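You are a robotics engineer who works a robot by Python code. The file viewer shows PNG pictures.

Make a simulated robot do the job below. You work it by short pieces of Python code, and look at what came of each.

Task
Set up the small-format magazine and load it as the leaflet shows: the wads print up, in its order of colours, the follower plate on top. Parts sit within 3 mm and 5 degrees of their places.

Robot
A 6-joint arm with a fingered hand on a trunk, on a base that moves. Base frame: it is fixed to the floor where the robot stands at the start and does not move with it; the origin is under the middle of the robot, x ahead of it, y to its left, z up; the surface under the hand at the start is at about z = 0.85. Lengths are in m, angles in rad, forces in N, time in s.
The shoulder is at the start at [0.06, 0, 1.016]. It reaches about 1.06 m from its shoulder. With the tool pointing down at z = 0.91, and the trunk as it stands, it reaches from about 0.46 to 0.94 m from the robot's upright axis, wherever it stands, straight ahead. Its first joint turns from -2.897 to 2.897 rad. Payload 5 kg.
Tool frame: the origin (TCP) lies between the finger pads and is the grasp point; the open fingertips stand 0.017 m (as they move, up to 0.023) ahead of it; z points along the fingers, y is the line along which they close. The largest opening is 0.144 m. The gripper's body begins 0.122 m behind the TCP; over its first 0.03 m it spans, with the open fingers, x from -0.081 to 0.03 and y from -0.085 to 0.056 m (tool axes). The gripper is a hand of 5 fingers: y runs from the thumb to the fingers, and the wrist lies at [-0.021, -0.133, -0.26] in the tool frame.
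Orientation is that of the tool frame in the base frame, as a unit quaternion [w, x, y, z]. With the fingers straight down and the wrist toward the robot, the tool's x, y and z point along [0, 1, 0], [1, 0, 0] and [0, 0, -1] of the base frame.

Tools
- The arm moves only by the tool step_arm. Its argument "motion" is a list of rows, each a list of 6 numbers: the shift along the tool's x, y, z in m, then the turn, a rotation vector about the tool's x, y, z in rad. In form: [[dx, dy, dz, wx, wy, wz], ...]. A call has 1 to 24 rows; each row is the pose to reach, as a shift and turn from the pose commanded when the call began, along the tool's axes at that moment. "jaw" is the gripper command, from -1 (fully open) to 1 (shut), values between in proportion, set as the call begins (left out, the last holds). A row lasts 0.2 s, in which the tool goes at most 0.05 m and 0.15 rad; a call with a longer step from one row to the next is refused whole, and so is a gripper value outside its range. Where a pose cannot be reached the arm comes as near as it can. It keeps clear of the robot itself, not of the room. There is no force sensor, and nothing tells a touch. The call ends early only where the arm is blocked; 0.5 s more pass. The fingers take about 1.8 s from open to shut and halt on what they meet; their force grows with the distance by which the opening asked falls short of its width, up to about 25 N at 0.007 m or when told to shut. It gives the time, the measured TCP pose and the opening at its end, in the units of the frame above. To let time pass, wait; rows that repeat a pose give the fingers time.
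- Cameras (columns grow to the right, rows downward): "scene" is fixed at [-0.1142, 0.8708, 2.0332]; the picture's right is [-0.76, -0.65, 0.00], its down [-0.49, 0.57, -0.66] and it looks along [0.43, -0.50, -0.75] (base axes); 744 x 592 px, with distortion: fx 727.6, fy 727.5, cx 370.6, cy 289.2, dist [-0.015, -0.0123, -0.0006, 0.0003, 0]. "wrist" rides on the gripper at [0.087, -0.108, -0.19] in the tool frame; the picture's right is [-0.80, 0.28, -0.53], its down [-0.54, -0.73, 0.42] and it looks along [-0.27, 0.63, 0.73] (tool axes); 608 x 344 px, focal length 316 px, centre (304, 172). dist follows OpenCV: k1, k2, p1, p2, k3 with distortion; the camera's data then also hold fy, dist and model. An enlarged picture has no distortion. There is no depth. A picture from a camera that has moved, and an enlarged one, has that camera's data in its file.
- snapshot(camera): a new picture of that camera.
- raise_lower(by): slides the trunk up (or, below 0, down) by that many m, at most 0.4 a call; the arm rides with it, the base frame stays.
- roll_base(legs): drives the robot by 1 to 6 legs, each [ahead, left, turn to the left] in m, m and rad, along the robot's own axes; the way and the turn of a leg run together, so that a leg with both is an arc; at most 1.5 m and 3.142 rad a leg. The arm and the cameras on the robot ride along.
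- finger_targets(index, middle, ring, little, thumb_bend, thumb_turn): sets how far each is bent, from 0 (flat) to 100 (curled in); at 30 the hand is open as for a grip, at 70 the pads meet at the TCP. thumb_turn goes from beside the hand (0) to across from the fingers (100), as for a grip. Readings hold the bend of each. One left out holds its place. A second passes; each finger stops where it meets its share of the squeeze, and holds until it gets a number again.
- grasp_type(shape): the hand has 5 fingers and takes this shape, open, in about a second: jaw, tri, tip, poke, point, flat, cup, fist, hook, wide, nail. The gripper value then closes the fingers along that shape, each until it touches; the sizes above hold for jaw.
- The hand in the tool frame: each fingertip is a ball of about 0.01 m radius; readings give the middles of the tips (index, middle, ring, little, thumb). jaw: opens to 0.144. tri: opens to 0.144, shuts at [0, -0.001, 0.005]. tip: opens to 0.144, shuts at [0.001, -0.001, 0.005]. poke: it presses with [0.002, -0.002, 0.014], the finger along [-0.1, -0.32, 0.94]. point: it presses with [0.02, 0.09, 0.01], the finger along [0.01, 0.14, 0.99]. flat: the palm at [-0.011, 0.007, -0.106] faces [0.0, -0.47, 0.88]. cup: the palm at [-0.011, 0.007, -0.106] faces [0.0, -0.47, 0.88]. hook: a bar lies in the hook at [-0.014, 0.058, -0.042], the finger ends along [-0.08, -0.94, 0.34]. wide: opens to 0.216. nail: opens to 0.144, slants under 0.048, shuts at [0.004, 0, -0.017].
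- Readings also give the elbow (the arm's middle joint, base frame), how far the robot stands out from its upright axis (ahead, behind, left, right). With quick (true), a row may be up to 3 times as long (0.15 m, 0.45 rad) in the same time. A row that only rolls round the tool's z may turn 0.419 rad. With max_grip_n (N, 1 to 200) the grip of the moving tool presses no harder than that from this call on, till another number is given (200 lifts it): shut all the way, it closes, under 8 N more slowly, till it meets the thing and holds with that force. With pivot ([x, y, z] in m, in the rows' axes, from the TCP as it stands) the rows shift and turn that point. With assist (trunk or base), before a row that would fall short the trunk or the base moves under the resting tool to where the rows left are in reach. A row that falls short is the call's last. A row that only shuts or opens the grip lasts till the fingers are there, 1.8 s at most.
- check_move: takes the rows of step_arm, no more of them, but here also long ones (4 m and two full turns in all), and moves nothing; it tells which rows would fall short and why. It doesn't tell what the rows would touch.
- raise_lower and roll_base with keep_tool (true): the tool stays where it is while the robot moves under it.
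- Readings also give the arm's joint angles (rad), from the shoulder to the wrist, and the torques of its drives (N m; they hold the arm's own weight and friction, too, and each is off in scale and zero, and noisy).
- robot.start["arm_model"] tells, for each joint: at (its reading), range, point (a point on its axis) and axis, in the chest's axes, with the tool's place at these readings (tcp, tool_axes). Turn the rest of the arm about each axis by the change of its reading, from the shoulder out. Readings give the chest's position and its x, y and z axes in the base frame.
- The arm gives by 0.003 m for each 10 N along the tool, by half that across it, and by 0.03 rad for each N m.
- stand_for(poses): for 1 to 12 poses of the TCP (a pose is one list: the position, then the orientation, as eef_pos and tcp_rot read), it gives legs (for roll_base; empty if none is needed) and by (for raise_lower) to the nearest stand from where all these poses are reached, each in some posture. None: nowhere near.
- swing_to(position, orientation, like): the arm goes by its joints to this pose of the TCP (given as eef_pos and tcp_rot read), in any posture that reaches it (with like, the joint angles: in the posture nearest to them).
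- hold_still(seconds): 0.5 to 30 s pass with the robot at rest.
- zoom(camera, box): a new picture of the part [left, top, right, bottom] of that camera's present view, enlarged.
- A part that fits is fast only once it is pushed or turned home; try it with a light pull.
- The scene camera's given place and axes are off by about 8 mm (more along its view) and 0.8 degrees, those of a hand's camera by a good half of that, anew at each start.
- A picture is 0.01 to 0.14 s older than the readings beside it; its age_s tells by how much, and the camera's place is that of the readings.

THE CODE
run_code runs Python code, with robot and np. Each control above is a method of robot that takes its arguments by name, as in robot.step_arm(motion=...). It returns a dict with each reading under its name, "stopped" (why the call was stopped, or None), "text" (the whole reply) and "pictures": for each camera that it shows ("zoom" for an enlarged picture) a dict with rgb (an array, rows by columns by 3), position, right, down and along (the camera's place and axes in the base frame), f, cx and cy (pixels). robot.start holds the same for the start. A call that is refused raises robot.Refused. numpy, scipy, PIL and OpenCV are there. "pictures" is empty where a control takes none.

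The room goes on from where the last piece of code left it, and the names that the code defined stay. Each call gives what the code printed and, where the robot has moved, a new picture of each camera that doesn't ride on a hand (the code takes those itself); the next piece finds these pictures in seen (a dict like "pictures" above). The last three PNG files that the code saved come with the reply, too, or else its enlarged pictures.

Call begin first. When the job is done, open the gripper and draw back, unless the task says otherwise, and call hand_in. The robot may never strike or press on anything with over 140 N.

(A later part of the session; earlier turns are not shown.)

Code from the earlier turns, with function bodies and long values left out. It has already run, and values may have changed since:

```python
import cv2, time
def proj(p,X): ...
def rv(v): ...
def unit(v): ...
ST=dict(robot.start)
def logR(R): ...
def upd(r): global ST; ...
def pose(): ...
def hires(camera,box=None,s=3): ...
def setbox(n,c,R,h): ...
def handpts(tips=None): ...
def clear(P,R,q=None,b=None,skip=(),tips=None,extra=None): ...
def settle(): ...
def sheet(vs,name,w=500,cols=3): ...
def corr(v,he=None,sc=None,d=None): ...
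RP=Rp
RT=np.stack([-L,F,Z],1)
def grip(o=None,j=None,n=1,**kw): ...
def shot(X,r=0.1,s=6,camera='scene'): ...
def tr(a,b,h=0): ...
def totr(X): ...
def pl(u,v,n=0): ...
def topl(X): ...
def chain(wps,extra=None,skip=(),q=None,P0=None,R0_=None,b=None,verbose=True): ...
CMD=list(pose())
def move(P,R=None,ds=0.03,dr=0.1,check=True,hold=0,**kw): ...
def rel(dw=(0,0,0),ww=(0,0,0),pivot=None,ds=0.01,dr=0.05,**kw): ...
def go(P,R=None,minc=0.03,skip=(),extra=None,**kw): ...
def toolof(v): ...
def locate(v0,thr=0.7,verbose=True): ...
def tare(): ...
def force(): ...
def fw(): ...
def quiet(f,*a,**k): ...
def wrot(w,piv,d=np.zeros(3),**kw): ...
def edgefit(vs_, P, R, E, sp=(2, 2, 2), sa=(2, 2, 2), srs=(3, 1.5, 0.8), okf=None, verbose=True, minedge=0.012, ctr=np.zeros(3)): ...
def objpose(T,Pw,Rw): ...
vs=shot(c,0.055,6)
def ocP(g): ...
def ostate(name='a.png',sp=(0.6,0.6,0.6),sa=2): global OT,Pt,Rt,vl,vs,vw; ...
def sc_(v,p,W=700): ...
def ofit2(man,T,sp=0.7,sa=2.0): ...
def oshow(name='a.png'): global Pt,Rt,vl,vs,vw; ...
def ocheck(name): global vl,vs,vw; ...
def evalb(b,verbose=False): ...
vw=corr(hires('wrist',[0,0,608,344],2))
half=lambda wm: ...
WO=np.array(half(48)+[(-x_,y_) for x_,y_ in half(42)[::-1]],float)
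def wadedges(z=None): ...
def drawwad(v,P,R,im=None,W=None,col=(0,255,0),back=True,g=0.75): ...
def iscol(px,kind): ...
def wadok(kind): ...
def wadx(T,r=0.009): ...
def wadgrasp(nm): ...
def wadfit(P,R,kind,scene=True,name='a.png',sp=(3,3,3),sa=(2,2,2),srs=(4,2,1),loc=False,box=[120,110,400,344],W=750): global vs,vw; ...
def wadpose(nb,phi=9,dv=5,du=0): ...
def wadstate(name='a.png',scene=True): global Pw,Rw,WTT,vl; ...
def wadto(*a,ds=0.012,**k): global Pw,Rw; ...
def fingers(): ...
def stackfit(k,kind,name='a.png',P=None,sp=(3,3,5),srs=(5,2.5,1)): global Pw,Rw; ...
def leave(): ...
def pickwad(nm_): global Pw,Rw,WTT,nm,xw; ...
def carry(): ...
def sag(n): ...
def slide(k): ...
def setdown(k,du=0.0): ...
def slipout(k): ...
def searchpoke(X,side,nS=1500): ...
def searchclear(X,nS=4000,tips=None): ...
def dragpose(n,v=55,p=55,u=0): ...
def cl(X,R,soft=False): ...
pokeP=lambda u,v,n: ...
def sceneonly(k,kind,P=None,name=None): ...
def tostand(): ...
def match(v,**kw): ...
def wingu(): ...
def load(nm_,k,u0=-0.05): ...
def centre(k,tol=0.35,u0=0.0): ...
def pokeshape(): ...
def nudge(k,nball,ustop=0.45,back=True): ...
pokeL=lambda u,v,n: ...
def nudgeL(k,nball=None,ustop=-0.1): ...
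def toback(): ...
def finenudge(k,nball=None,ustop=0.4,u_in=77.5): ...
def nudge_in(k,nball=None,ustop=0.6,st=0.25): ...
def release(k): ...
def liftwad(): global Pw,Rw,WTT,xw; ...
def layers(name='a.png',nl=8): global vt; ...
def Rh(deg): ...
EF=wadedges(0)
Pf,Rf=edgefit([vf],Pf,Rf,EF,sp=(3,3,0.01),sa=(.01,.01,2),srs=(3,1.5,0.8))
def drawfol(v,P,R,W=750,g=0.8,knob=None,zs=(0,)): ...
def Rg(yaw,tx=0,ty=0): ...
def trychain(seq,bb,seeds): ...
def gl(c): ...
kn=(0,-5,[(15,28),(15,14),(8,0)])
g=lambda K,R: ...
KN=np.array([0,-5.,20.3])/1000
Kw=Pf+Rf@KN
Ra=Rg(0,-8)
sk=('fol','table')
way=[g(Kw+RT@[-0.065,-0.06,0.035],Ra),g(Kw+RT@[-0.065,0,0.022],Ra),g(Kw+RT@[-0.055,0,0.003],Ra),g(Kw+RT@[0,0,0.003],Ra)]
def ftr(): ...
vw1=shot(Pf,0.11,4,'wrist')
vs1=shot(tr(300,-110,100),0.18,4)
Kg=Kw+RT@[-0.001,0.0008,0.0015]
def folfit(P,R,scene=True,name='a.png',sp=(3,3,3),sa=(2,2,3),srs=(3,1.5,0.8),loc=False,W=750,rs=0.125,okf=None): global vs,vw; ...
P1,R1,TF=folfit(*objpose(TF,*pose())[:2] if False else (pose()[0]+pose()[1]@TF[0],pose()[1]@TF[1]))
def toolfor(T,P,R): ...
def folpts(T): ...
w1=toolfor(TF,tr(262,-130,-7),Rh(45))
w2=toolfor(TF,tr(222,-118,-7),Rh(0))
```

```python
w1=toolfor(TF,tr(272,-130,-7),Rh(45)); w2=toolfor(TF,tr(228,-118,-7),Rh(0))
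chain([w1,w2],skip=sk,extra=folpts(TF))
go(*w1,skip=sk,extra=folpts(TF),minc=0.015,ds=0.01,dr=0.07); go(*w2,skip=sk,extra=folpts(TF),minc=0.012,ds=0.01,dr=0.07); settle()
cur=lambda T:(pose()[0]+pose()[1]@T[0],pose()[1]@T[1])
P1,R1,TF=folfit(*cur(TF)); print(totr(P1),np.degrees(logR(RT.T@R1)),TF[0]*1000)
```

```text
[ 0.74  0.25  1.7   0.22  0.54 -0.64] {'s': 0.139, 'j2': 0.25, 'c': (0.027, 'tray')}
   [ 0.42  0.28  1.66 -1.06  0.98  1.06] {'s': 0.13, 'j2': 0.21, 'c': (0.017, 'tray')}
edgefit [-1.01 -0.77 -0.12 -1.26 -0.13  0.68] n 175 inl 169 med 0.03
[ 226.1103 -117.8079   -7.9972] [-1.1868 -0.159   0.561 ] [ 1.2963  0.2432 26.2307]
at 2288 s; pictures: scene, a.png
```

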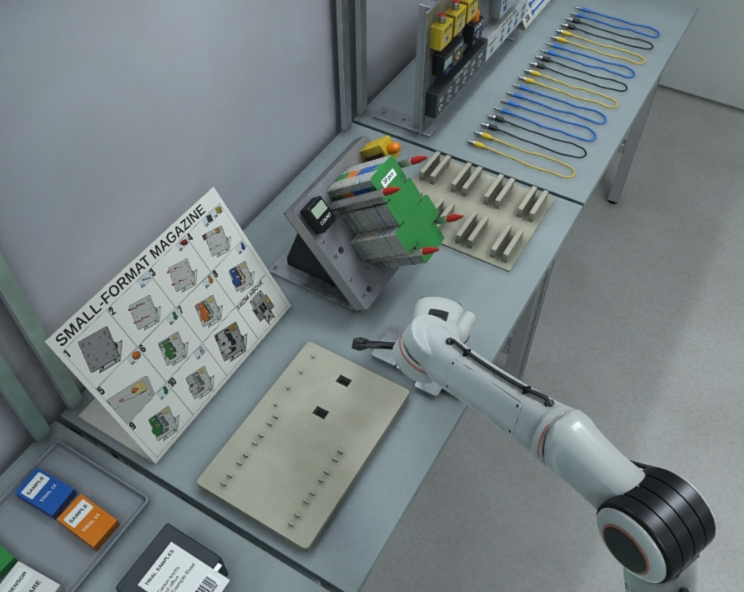

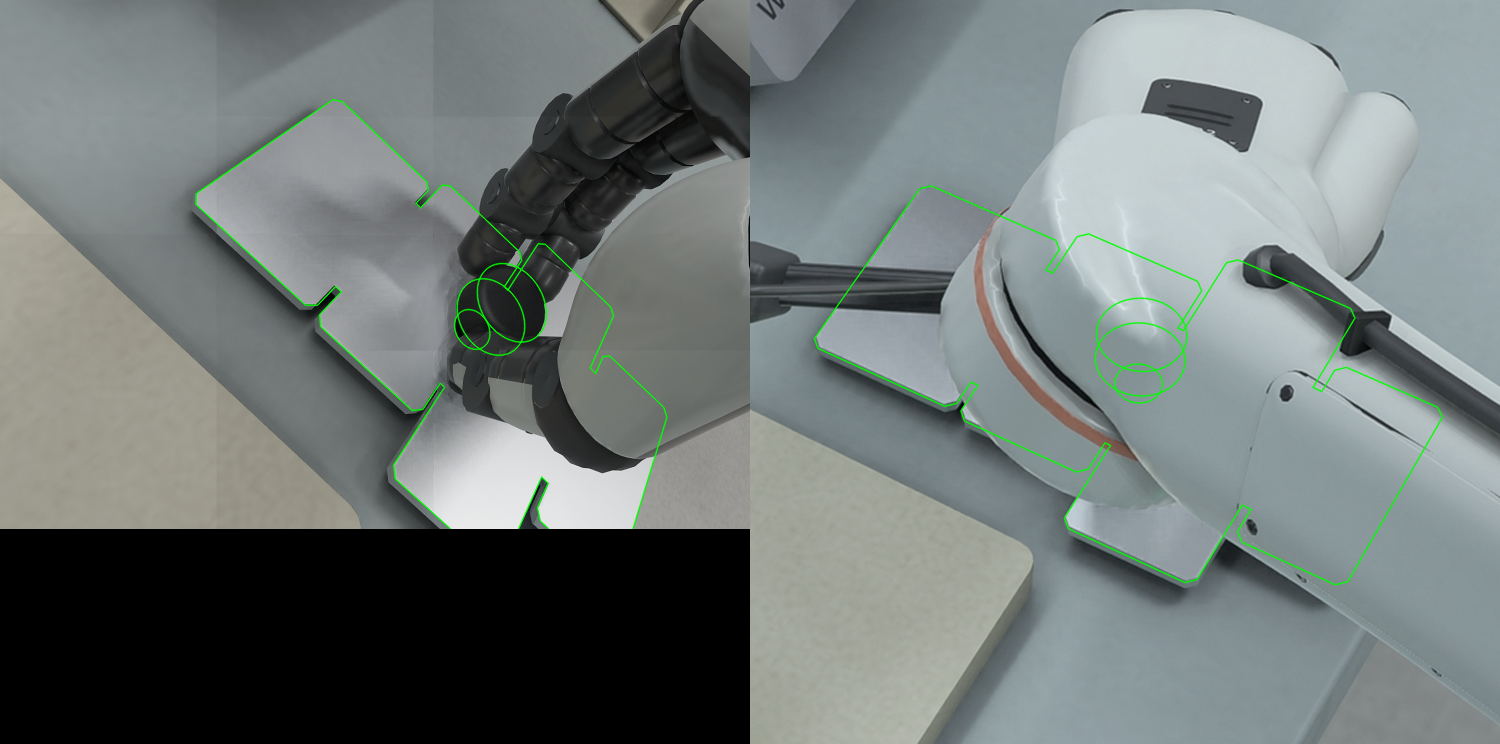

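```python
move(*toolfor(TF,tr(226,-118,-13),Rh(0)),ds=0.003); settle(); tare()
for i in range(5):
    rel(np.array([0,0,-0.001])); settle(); f_=fw(); print(np.round(f_,1),np.round(totr(cur(TF)[0]),1))
    if f_[2]<-2.5: break
grip(0.050,max_grip_n=25); settle()
Pf,Rf,_=folfit(tr(226,-118,-16),Rh(0),name=None,scene=False); print(totr(Pf),np.degrees(logR(RT.T@Rf)))
Kw=Pf+Rf@KN; Rb=Rg(0,-2.6)
setbox if False else None
chain([g(Kw+[0,0,0.03],CMD[1]),g(Kw+[0,0,0.03],Rb)],skip=sk)
go(*g(Kw+[0,0,0.03],CMD[1]),skip=sk,minc=0.015,ds=0.01); go(*g(Kw+[0,0,0.03],Rb),skip=sk,minc=0.015); settle()
Pf,Rf,_=folfit(Pf,Rf,sa=(.3,.3,3)); print(totr(Pf),np.degrees(logR(RT.T@Rf)),ftr())
```

```text
[ 0.2 -0.1 -0. ] [ 226.  -118.2  -14.7]
[-0.1 -0.1 -0.7] [ 224.6 -117.6  -15.1]
[ 0.3 -0.5 -2. ] [ 226.7 -117.2  -15. ]
[-1.1  0.4 -5.1] [ 226.5 -117.1  -15.3]
edgefit [-0.12  1.9   1.11  0.05 -0.06 -0.74] n 172 inl 163 med 0.03
[ 225.9434 -116.1021  -14.8885] [ 0.0462 -0.0643 -0.7397]
   [ 0.42  0.25  1.64 -1.04  1.    1.02] {'s': 0.171, 'j2': 0.25, 'c': (0.026, 'tray')}
   [ 0.77  0.34  1.5   0.34  1.02 -1.33] {'s': 0.152, 'j2': 0.18, 'c': (0.023, 'stack')}
edgefit [-1.72  0.46 -1.36  0.09  0.01 -0.06] n 189 inl 168 med 0.02
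[ 224.2378 -115.6212  -16.2399] [ 0.1379 -0.0567 -0.7966] [[ 212.6  -88.    36.2]
 [ 237.1  -87.7   34.8]
 [ 224.4 -158.6   33.6]]
at 2300 s; pictures: scene, a.png
```

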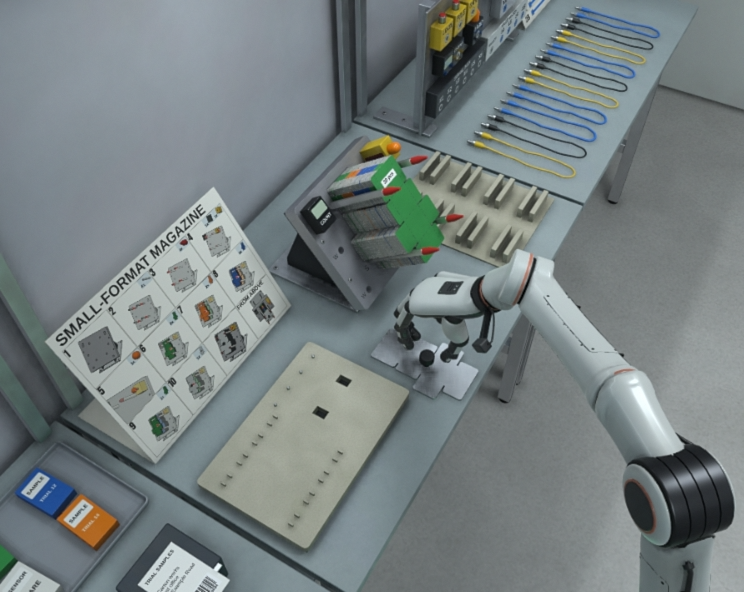

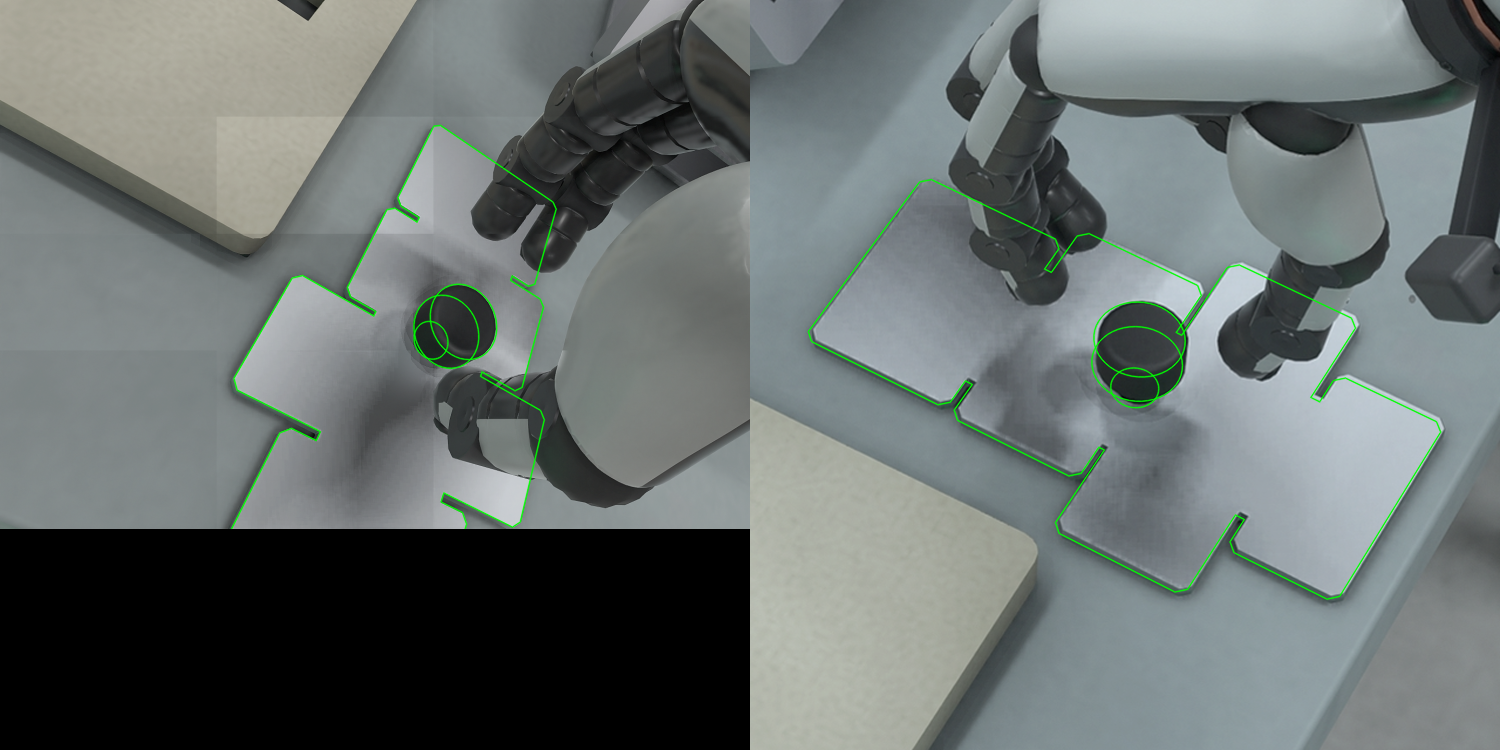

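```python
Kl=Pf+Rf@np.array([0,-0.005,0.0135])
move(*g(Kl+[0,0,0.006],Rb),ds=0.008); settle(); tare(); move(*g(Kl,Rb),ds=0.003); settle(); print(np.round(fw(),1),ftr())
grip(j=1,n=1,max_grip_n=15); settle(); print(ST['opening'],ftr(),np.round(fw(),1))
P1,R1,TF=folfit(Pf,Rf,name=None,scene=False); print(totr(P1),np.degrees(logR(RT.T@R1)),TF[0]*1000)
rel(np.array([0,0,0.012]),ds=0.003); settle(); print('force',np.round(fw(),1))
P1,R1,TF=folfit(*cur(TF),name=None,scene=False); print(totr(P1),np.degrees(logR(RT.T@R1)),TF[0]*1000)
upd(robot.hold_still(seconds=8))
P1,R1,TF=folfit(*cur(TF)); print(totr(P1),np.degrees(logR(RT.T@R1)),TF[0]*1000,ST['opening'],ftr())
```

```text
[-0.  -0.2 -2.1] [[ 211.5  -87.8   -0.4]
 [ 236.   -87.6   -1.9]
 [ 223.3 -158.4   -2.7]]
0.0195 [[ 210.  -105.7   -2. ]
 [ 236.7 -102.4   -1.3]
 [ 222.8 -146.3   -1.6]] [ 1.4  0.7 -3. ]
edgefit [ 1.72 -0.09 -0.27 -0.04 -0.1   0.06] n 161 inl 143 med 0.01
[ 225.9548 -115.7346  -16.5151] [ 0.0998 -0.1557 -0.7405] [-3.0403  5.4997 19.3028]
force [0.2 0.  2.4]
edgefit [-0.51 -1.16  1.11 -0.77 -0.73  0.03] n 162 inl 110 med 0.06
[ 226.7714 -117.0039   -4.3851] [-0.4995 -0.9361 -0.9361] [-1.8024  4.9358 18.2064]
edgefit [ 0.74 -0.55  0.08 -0.17  0.09  0.08] n 158 inl 110 med 0.06
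[ 226.7837 -117.0092   -4.3712] [-0.5168 -0.8898 -0.9488] [-1.7985  4.919  18.2057] 0.0194 [[ 211.  -105.1    8.9]
 [ 237.7 -101.9    9.6]
 [ 223.7 -145.7    9.1]]
at 2315 s; pictures: scene, a.png
```

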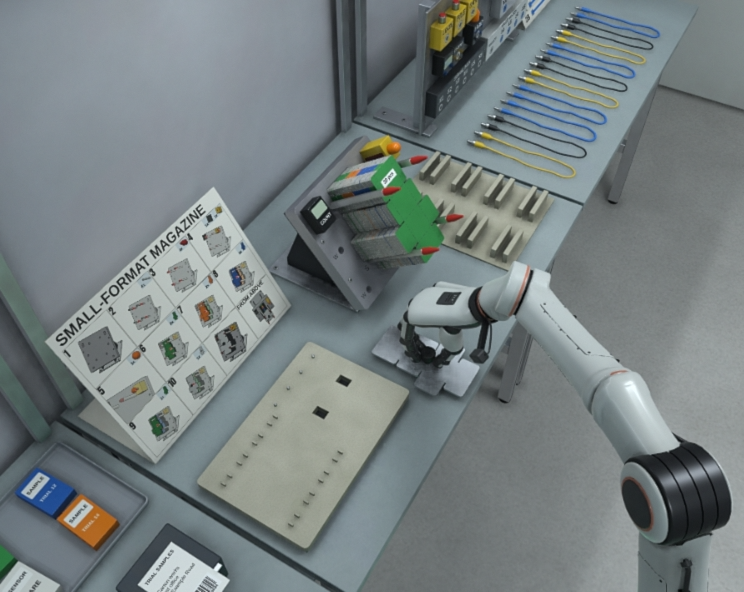

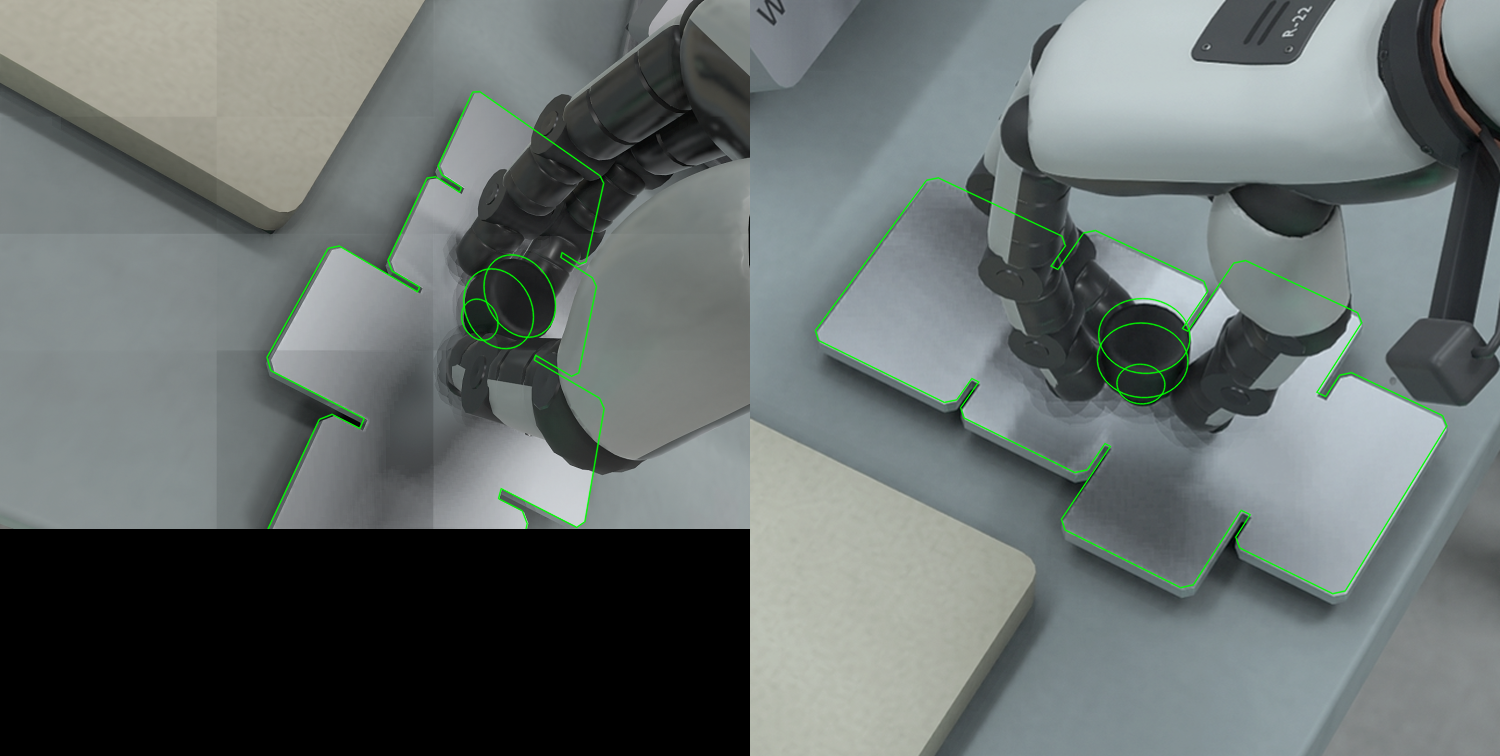

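```python
def folfit2(P,R,tries=((0,0),(1.5,0),(-1.5,0),(0,1.5),(0,-1.5)),name='a.png',scene=True,loc=False,W=750,okf=None,box=[60,90,420,344]):
    global vw,vs
    vw=corr(hires('wrist',box,4))
    if loc: vw=locate(vw,verbose=True)
    import io,contextlib; out=[]
    for tx,ty in tries:
        R0x=R@rv(np.radians([tx,ty,0])); P0x=P+R@KN-R0x@KN
        for rep in range(2):
            buf=io.StringIO()
            with contextlib.redirect_stdout(buf): P0x,R0x=edgefit([vw],P0x,R0x,EF,sp=(4,4,4),sa=(4,4,4),srs=(3,1.5,0.8) if rep==0 else (0.8,),okf=okf,ctr=KN*[1,1,0])
        t_=buf.getvalue().split(); out.append((int(t_[t_.index('inl')+1]),-float(t_[-1]),int(t_[t_.index('n')+1]),P0x,R0x))
    out.sort(key=lambda t:t[:2],reverse=True); print([o[:3] for o in out]); P,R=out[0][3:]
    vv=[vw]
    if scene: vs=shot(P,0.125,5); vv.append(vs)
    if name: sheet([dict(rgb=drawfol(v_,P,R,W,knob=kn)) for v_ in vv],name,W,len(vv))
    Pt,Rt=toolof(vw); T=[Rt.T@(P-Pt),Rt.T@R]; print('in tool',np.round(T[0]*1000,1),np.round(np.degrees(logR(T[1]@np.diag([-1,1,-1.]))),2)); return P,R,T
P1,R1,TF=folfit2(*cur(TF),name=None,scene=False)
w1=toolfor(TF,tr(222,-160,25),Rh(0)); w2=toolfor(TF,tr(222,-130,85),RP)
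print(RP.T@RT)
chain([w1,w2],skip=('fol',),extra=folpts(TF))
go(*w1,skip=sk,extra=folpts(TF),minc=0.012,ds=0.01); go(*w2,skip=('fol',),extra=folpts(TF),minc=0.012,ds=0.01,dr=0.06); settle()
P1,R1,TF=folfit2(*cur(TF))
```

```text
[(117, -0.07, 160), (115, -0.07, 160), (115, -0.08, 161), (114, -0.08, 160), (91, -0.07, 133)]
in tool [-1.8  4.9 18.2] [ 3.02 -0.81  0.63]
[[ 1.     -0.      0.    ]
 [ 0.      0.6159  0.7878]
 [-0.     -0.7878  0.6159]]
   [ 0.83  0.25  1.61  0.39  1.04 -1.43] {'s': 0.168, 'j2': 0.25, 'c': (0.012, 'table')}
   [ 1.03  0.24  2.06  1.56  1.43 -2.8 ] {'s': 0.178, 'j2': 0.15, 'c': (0.022, 'table')}
[(136, -0.06, 165), (127, -0.07, 163), (126, -0.07, 163), (123, -0.08, 162), (110, -0.07, 156)]
in tool [-4.9  8.4 24.3] [ 0.72 -2.01 -1.02]
at 2321 s; pictures: scene, a.png
```

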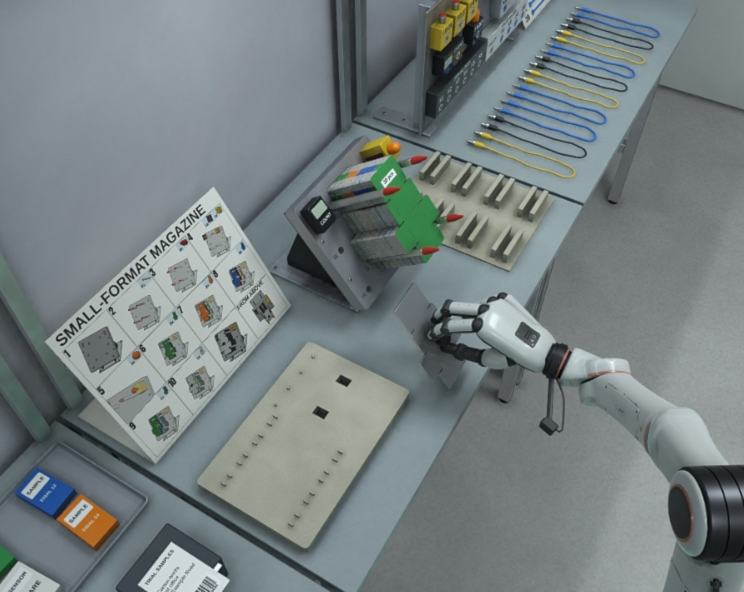

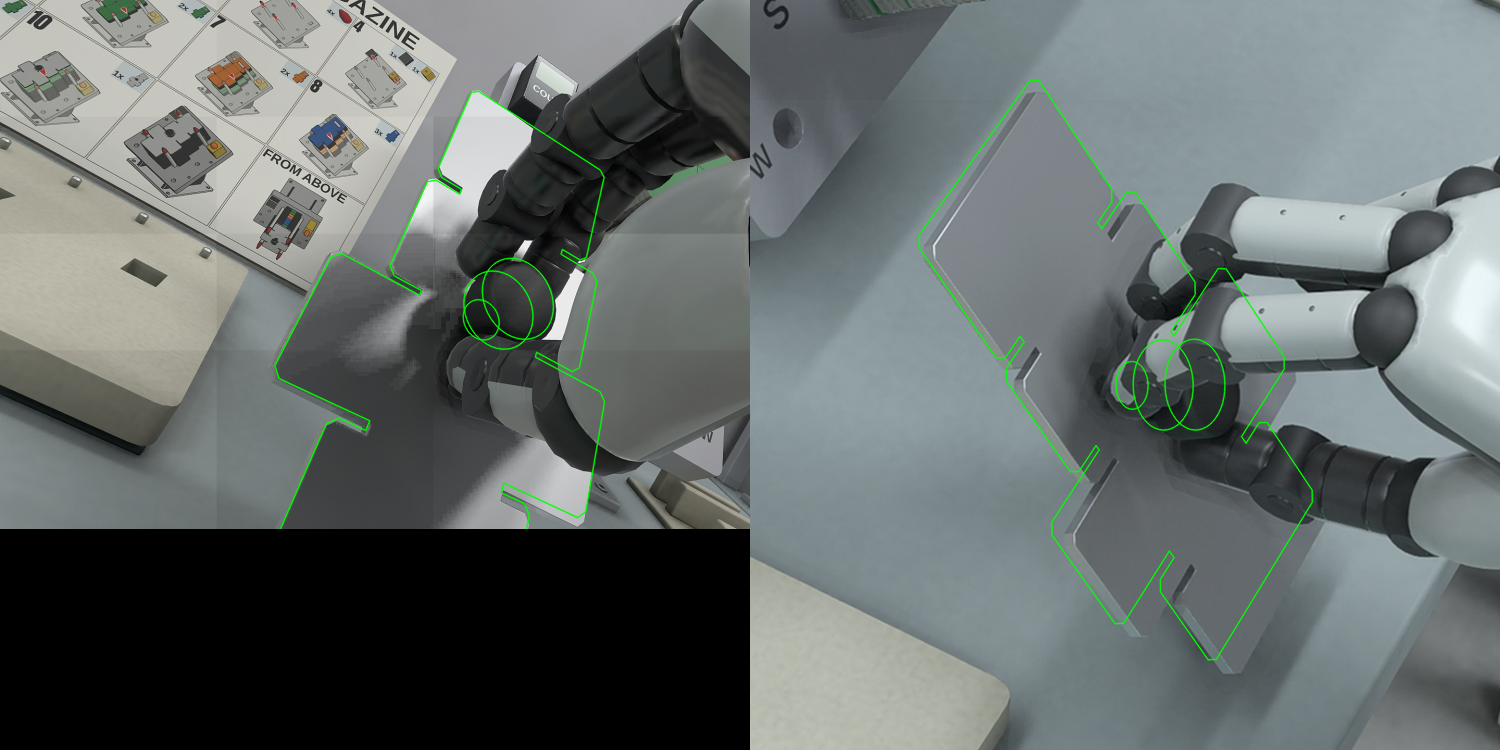

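```python
EF2=[]
for a_,b_,_,_ in wadedges(0):
    d_=b_-a_; nn_=unit(np.array([-d_[1],d_[0],0]))
    mid=(a_+b_)/2*1000
    from matplotlib.path import Path as _P if False else None
```

```text
Traceback (most recent call last):
  File "code281", line 5
    from matplotlib.path import Path as _P if False else None
                                           ^^
SyntaxError: invalid syntax
at 2321 s; pictures: none, as the robot has not moved
```

```python
EF2=[]; Zv=np.array([0,0,1.])
for a_,b_,_,_ in wadedges(0):
    d_=b_-a_; nn_=unit(np.array([-d_[1],d_[0],0])); mid=(a_+b_)/2*1000
    if cv2.pointPolygonTest(WO.astype(np.float32),tuple(float(x) for x in (mid+0.5*nn_)[:2]),False)>0: nn_=-nn_
    EF2+=[(a_,b_,Zv,nn_),(a_-0.004*Zv,b_-0.004*Zv,nn_,-Zv)]
hp=np.array([(452,240),(474,170),(528,146),(528,105),(566,88),(672,-5),(800,-5),(800,440),(644,470),(600,482),(530,446),(455,424),(434,370),(449,336),(458,290)],float)
HP=((hp*vw['rgb'].shape[1]/750-[vw['cx'],vw['cy']])/vw['f']).astype(np.float32)
def folok(v_,Q,nn,k):
    if v_['cam']=='wrist': return cv2.pointPolygonTest(HP,(float((Q[0]-v_['cx'])/v_['f']),float((Q[1]-v_['cy'])/v_['f'])),False)<0
    if 'hm' not in v_:
        h_=handpts(); X=h_[:,:3]@v_['R'].T+v_['P']; v_['hm']=(proj(v_,X),(h_[:,3]+0.004)*v_['f']/((X-v_['position'])@v_['along']))
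    return bool((np.linalg.norm(v_['hm'][0]-Q,axis=1)>v_['hm'][1]).all())
def fol3(P,R,name='a.png',loc=False,new=True,srs=(4,2,1),W=750,box=[60,90,420,344],sp=(4,4,4),sa=(3,3,3)):
    global vw,vs
    if new:
        vw=corr(hires('wrist',box,4)); vs=shot(P,0.125,5)
        if loc: vw=locate(vw)
    P,R=edgefit([vw,vs],P,R,EF2,sp=sp,sa=sa,srs=srs,okf=folok,ctr=KN*[1,1,0])
    P,R=edgefit([vw,vs],P,R,EF2,sp=sp,sa=sa,srs=(1.2,0.7),okf=folok,ctr=KN*[1,1,0])
    if name: sheet([dict(rgb=drawfol(v_,P,R,W,knob=kn)) for v_ in (vw,vs)],name,W,2)
    Pt,Rt=toolof(vw); T=[Rt.T@(P-Pt),Rt.T@R]; print('in tool',np.round(T[0]*1000,1),np.round(np.degrees(logR(T[1]@np.diag([-1,1,-1.]))),2)); return P,R,T
T0f=[np.array([-1.8,4.9,18.2])/1000,rv(np.radians([3,-0.8,0.6]))@np.diag([-1,1,-1.])]
P1,R1,TF=fol3(*cur(T0f),new=False); print(ST['opening'],ST['fingertips'])
```

```text
edgefit [ 0.93 -0.56 -0.66  0.56  2.21  1.31] n 542 inl 325 med 0.24
edgefit [-0.    0.02 -0.    0.04  0.04  0.01] n 505 inl 335 med 0.19
in tool [-4.   4.4 19.3] [ 2.42  1.31 -0.63]
0.02 [[0.0133, 0.0156, 0.0052], [-0.0133, 0.0191, 0.0048], [-0.0357, -0.0071, -0.0934], [-0.0524, -0.0066, -0.0989], [-0.0008, -0.0238, 0.0038]]
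at 2321 s; pictures: a.png
```

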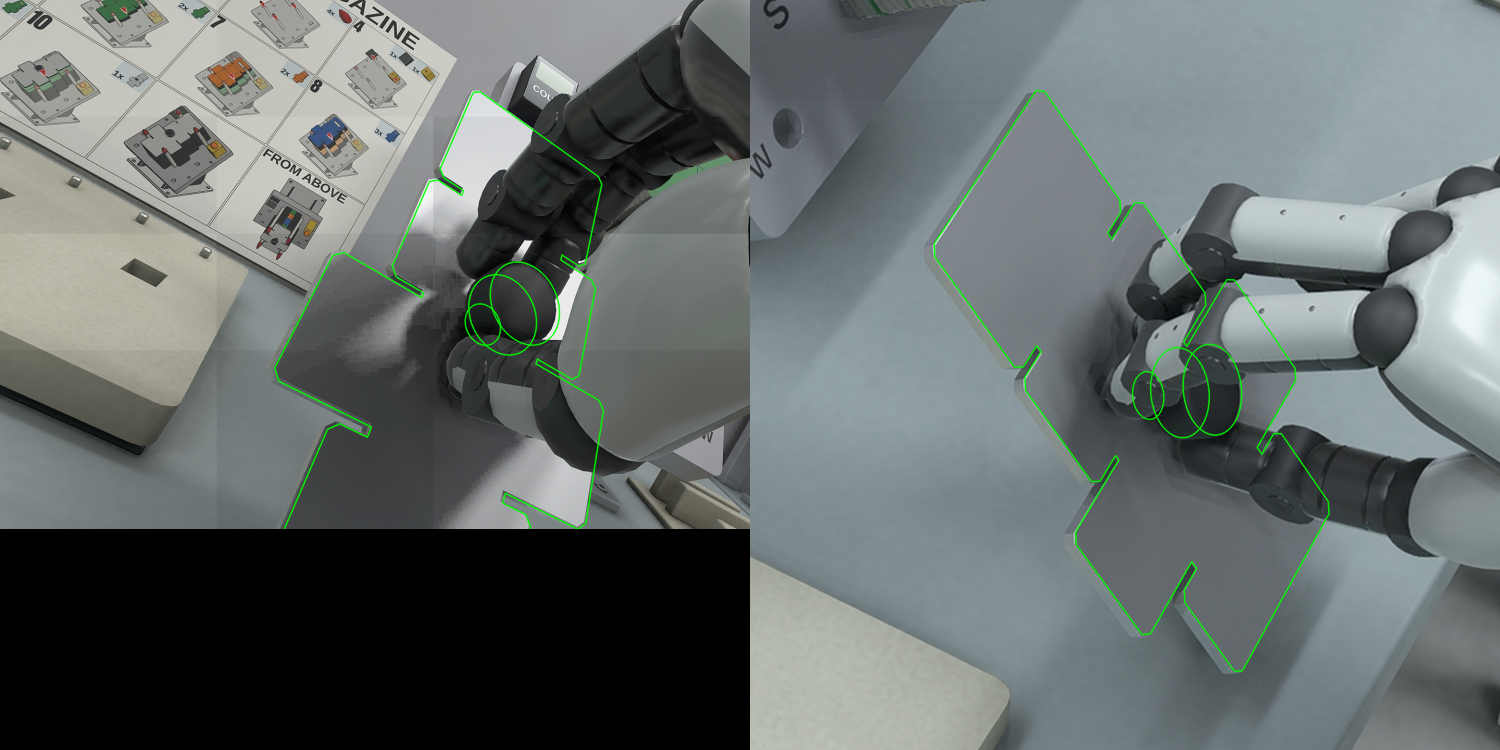

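```python
def folpts(T):
    X=np.array([(x,y,-2) for x in np.arange(-63,64,9) for y in np.arange(-100,101,10) if cv2.pointPolygonTest(WO.astype(np.float32),(float(x),float(y)),False)>=0]+[(x,y,-2) for x,y in WO])
    X=X/1000@T[1].T+T[0]; return np.c_[X,np.full(len(X),0.002)]
way=[toolfor(TF,tr(225,-150,200),RP),toolfor(TF,pl(-110,-12,250),RP),toolfor(TF,pl(0,-12,240),RP),toolfor(TF,pl(0,-12,205),RP)]
print([np.round(totr(w[0])) for w in way])
if chain(way,skip=('fol',),extra=folpts(TF)) is not None:
    for w_ in way: go(*w_,skip=('fol',),extra=folpts(TF),minc=0.012,ds=0.018)
    settle(); P1,R1,TF2=fol3(*cur(TF),box=[60,40,460,344]); print(np.round(topl(P1),1),np.round(np.degrees(RP.T@logR(R1@RP.T)),2))
```

```text
[array([ 220., -168.,  208.]), array([ 252., -115.,  311.]), array([ 362., -107.,  304.]), array([362., -80., 283.])]
   [ 1.05  0.02  2.    1.49  1.29 -2.46] {'s': 0.215, 'j2': 0.02, 'c': (0.028, 'table')}
   [ 0.99  0.1   1.65  1.41  1.15 -2.13] {'s': 0.179, 'j2': 0.02, 'c': (0.052, 'rod_ll')}
   [ 1.08  0.4   1.28  1.31  1.25 -2.06] {'s': 0.145, 'j2': 0.12, 'c': (0.054, 'rod_lr')}
   [ 1.04  0.44  1.27  1.36  1.2  -2.09] {'s': 0.142, 'j2': 0.4, 'c': (0.019, 'rod_lr')}
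edgefit [-1.69 -0.49  0.37 -0.04 -0.21 -1.16] n 547 inl 368 med 0.14
edgefit [-0.03  0.   -0.    0.01  0.    0.02] n 539 inl 388 med 0.16
in tool [-3.3  5.3 19.5] [2.47 0.93 0.6 ]
[ -3.  -11.6 204.4] [-0.03 -0.54 -1.26]
at 2328 s; pictures: scene, a.png
```

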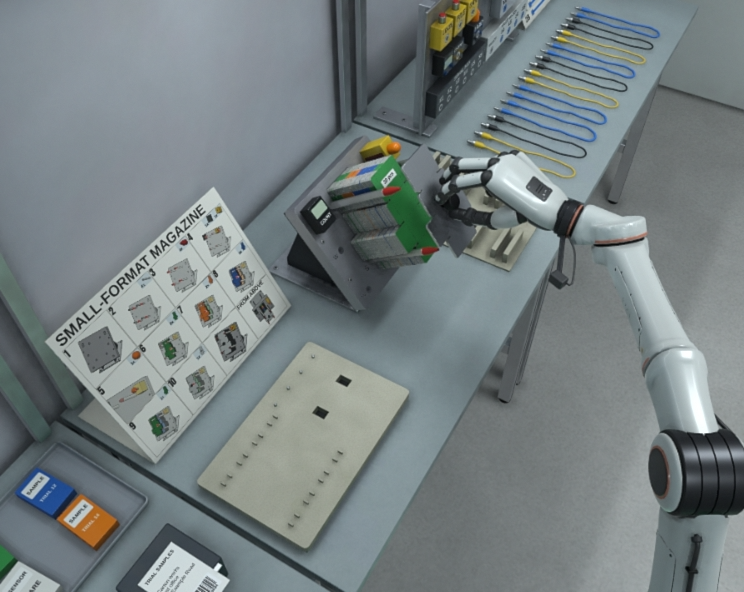

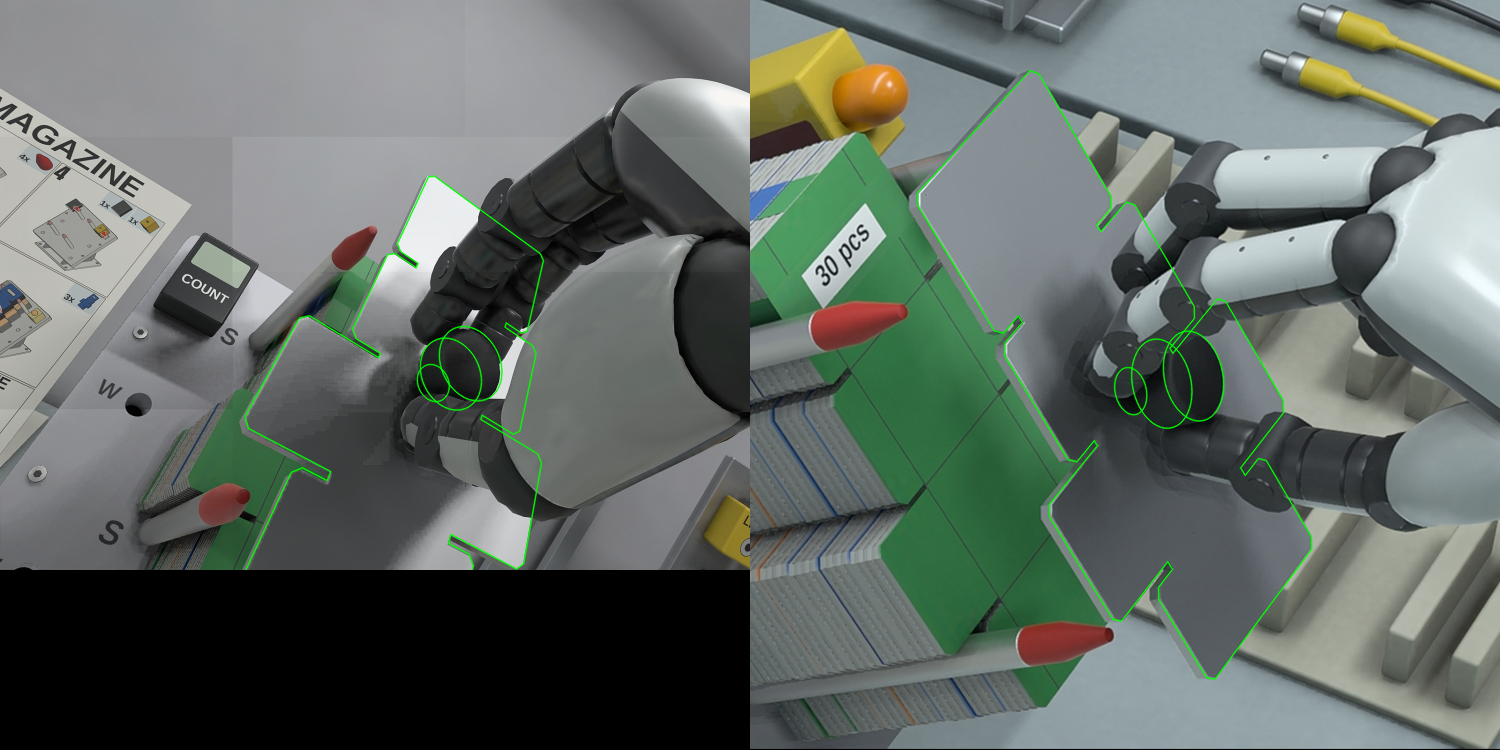

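```python
P1,R1,TF2=fol3(P1,R1,box=[60,40,460,344],loc=True,srs=(2,1)); print(np.round(topl(P1),1),np.round(np.degrees(RP.T@logR(R1@RP.T)),2))
Ps,Rs=edgefit([vs],P1,R1,EF2,sp=(3,3,3),sa=(2,2,2),srs=(1.2,0.7),okf=folok); print('scene',np.round(topl(Ps),1),np.round(np.degrees(RP.T@logR(Rs@RP.T)),2))
Pw_,Rw_=edgefit([vw],P1,R1,EF2,sp=(3,3,3),sa=(2,2,2),srs=(1.2,0.7),okf=folok); print('wrist',np.round(topl(Pw_),1),np.round(np.degrees(RP.T@logR(Rw_@RP.T)),2))
```

```text
locate n 3 res 0.05 shift [0.1 0.7 0.1] [ 0.2 -0.4  0.1]
edgefit [-0.41  0.28  0.44  0.18 -0.05  0.24] n 548 inl 386 med 0.11
edgefit [-0.05  0.01  0.04  0.01  0.    0.05] n 539 inl 412 med 0.06
in tool [-2.8  4.8 19.2] [2.31 0.88 0.32]
[ -3.5 -11.3 204.9] [ 0.15 -0.59 -0.98]
edgefit [-0.28  0.18  0.3   0.04  0.    0.04] n 329 inl 265 med 0.15
scene [ -3.8 -11.1 205.2] [ 0.19 -0.59 -0.94]
edgefit [-0.13 -0.6   0.37  0.05  0.25  0.02] n 209 inl 154 med 0.06
wrist [ -3.7 -11.9 205.3] [ 0.2  -0.35 -0.96]
at 2328 s; pictures: a.png
```

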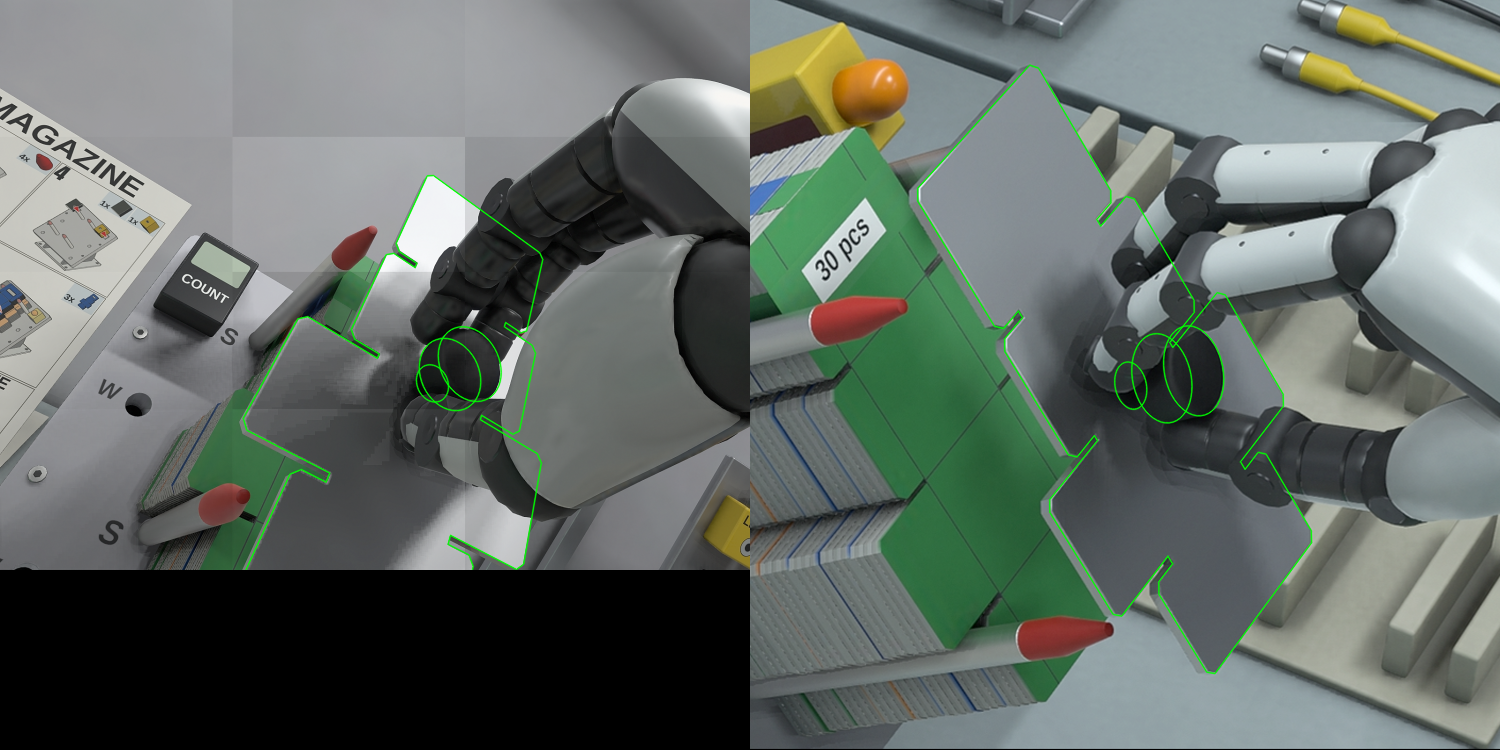

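```python
TF=TF2
print(clear(*toolfor(TF,pl(0.15,-14.5,124),RP),skip=('fol','stack')))
def fstep(u,v_,n,name=None):
    global P1,R1
    Pn=pl(u,v_,n); wrot(logR(RP@R1.T),P1,Pn-P1,ds=0.005); settle()
    P1,R1,T_=quiet(fol3,Pn,RP,box=[60,40,460,344],loc=True,srs=(3,1.5),name=name); print(np.round(topl(P1),2),np.round(np.degrees(RP.T@logR(R1@RP.T)),2),np.round(T_[0]*1000,1),np.round(force(),1))
tare(); fstep(0.15,-11,192); tare(); fstep(0.15,-11,172); tare(); fstep(0.15,-11,152,'a.png')
```

```text
(0.024, 'rod_ul')
[  0.79 -10.98 191.42] [-0.58 -0.83  0.64] [-2.8  4.7 19.5] [-0.2  0.3  0.7]
[  0.21 -12.36 172.16] [-0.25 -0.23  0.36] [-2.9  4.9 19.5] [-0.8 -0.3  0.6]
[  0.14 -10.43 151.33] [ 0.74 -0.27 -1.14] [-2.9  4.8 19.4] [-0.9 -0.7  1.1]
at 2334 s; pictures: scene, a.png
```

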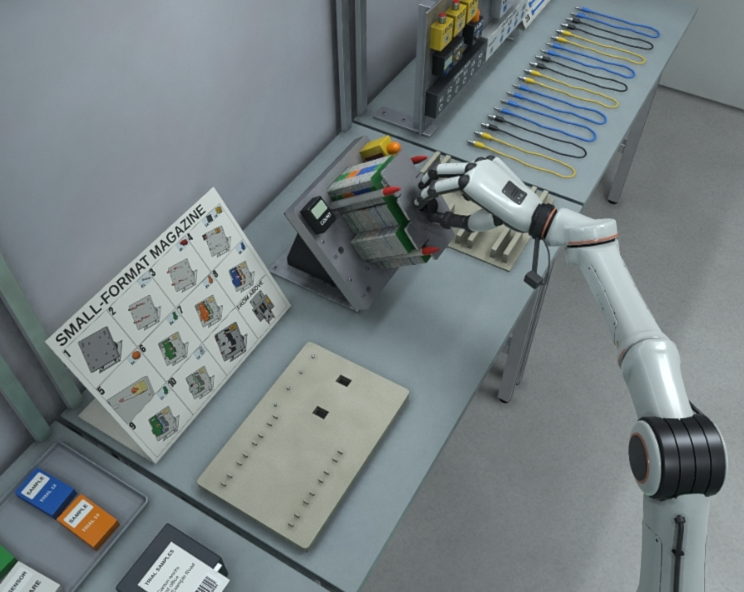

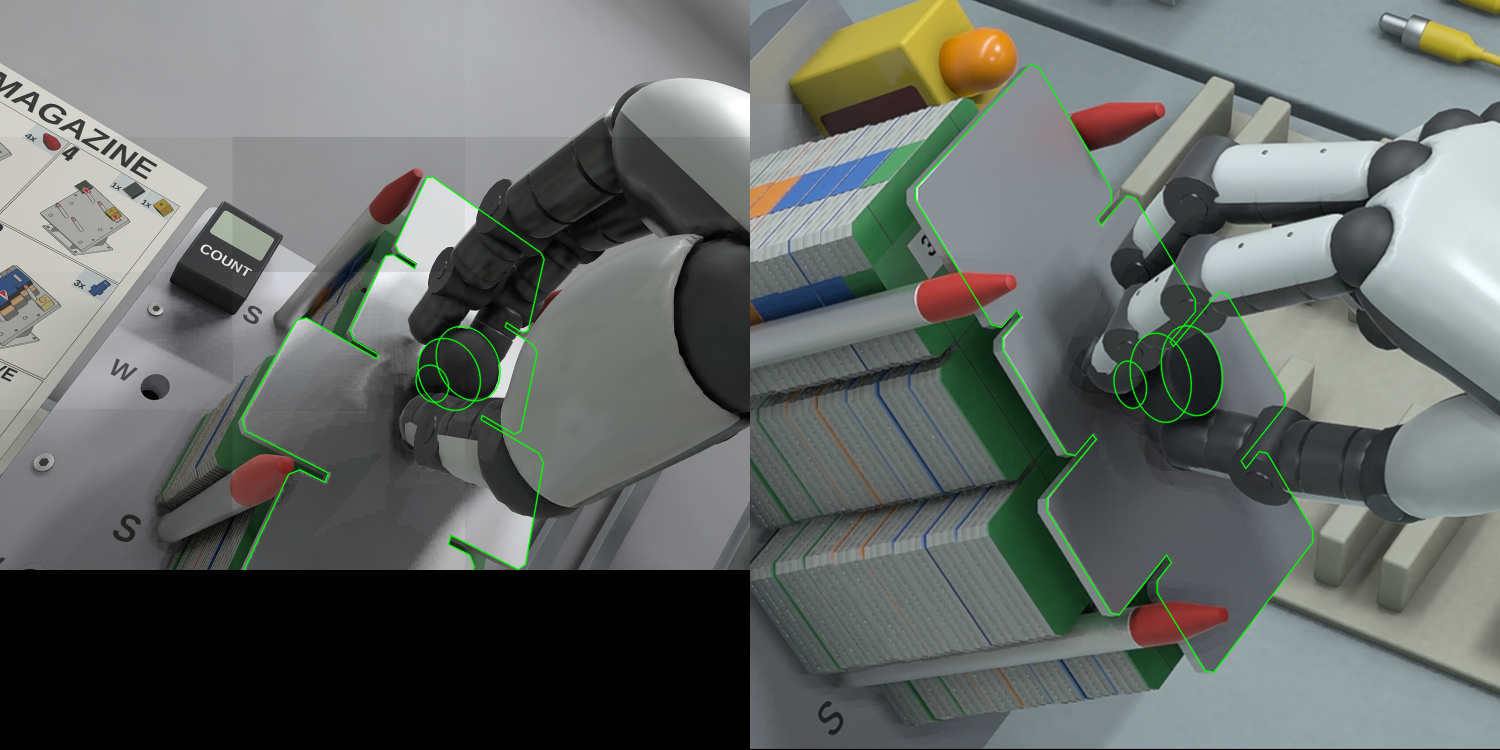

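```python
def fstep(u,v_,n,name=None,gr=0.6,gp=(1,1,1)):
    global P1,R1
    d_=(np.array([u,v_,n])-topl(P1))*gp; w_=gr*logR(RP@R1.T); wrot(w_,P1,RP@d_/1000,ds=0.005); settle()
    P1,R1,T_=quiet(fol3,P1+RP@d_/1000,rv(w_)@R1,box=[60,40,460,344],loc=True,srs=(2.5,1.5),name=name)
    uw=topl(P1+R1@[0,-0.057,0])[0]
    print(np.round(topl(P1),2),np.round(np.degrees(RP.T@logR(R1@RP.T)),2),'uw',round(uw,2),np.round(T_[0]*1000,1),np.round(force(),1)); return uw
tare(); fstep(0.15,-11,137); tare(); fstep(0.15,-12,128,'a.png')
```

```text
[  1.12 -10.64 138.03] [ 0.3 -0.9 -0.5] uw 0.63 [-2.7  4.6 19.8] [ 0.1  0.6 -0.3]
[ -0.31 -11.79 127.28] [-0.42  0.21  0.78] uw 0.46 [-3.   4.7 19.5] [-0.5 -0.2  0.4]
at 2337 s; pictures: scene, a.png
```

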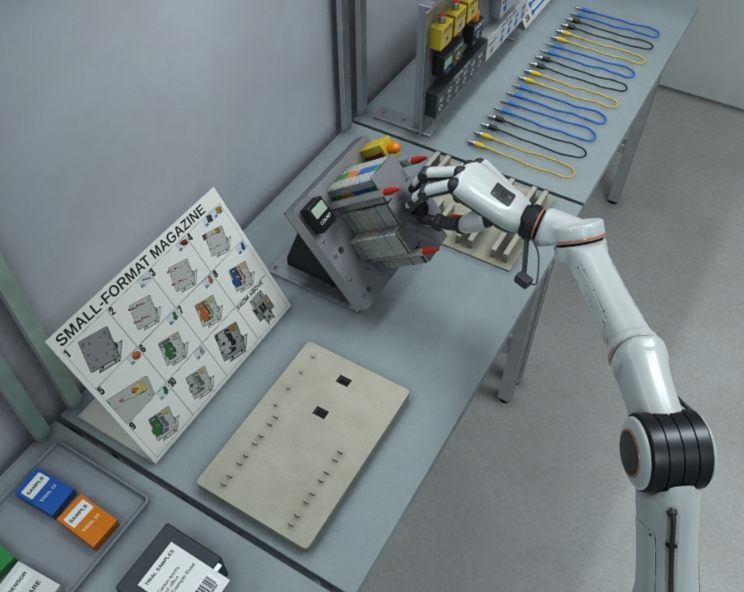

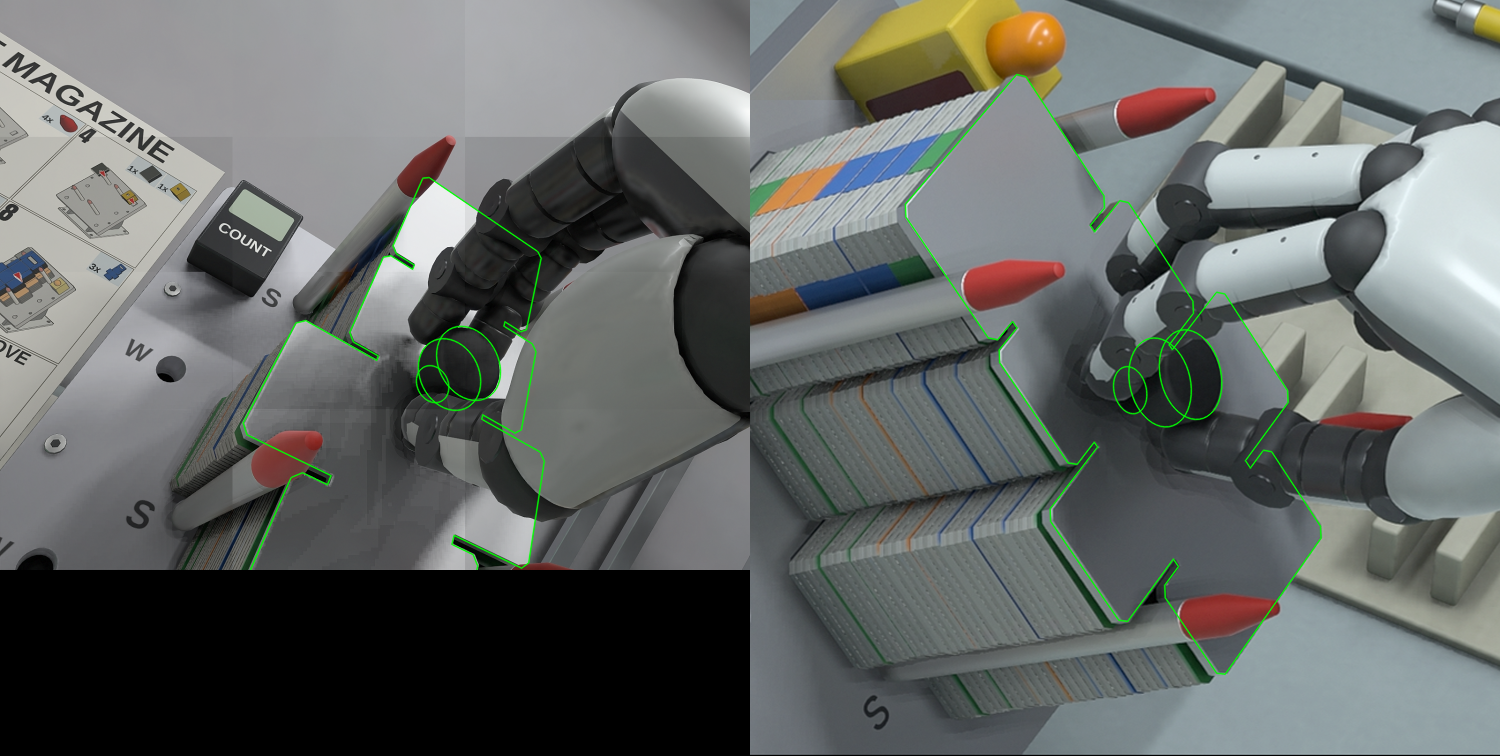

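```python
for i in range(8):
    uw=fstep(0.15,-13.3,125.3,'a.png',gr=0.5,gp=(0.7,0.8,0.8)); p_=topl(P1); w_=np.degrees(RP.T@logR(R1@RP.T))
    if abs(uw-0.15)<0.4 and abs(p_[0]-0.15)<0.6 and p_[2]<126 and p_[1]<-12.7: break
    if np.abs(force()).max()>7: break
print(ST['bend'])
```

```text
[ -0.03 -12.87 125.47] [-0.35  0.11  0.9 ] uw 0.87 [-3.   4.8 19.4] [0.2 0.1 0.7]
[ -0.46 -13.65 125.17] [-0.16  0.18 -0.53] uw -0.99 [-2.9  4.8 19.6] [-0.2 -0.1  0.9]
[ -0.12 -13.04 125.9 ] [-0.18 -0.04 -0.61] uw -0.73 [-2.6  4.9 19.4] [-0.1 -0.1  0.8]
[  0.25 -13.32 125.48] [ 0.2   0.16 -0.34] uw -0.09 [-2.7  4.8 19.1] [-0.3 -0.4  1. ]
[66.0, 65.0, 100.0, 100.0, 63.0, 100.0]
at 2341 s; pictures: scene, a.png
```

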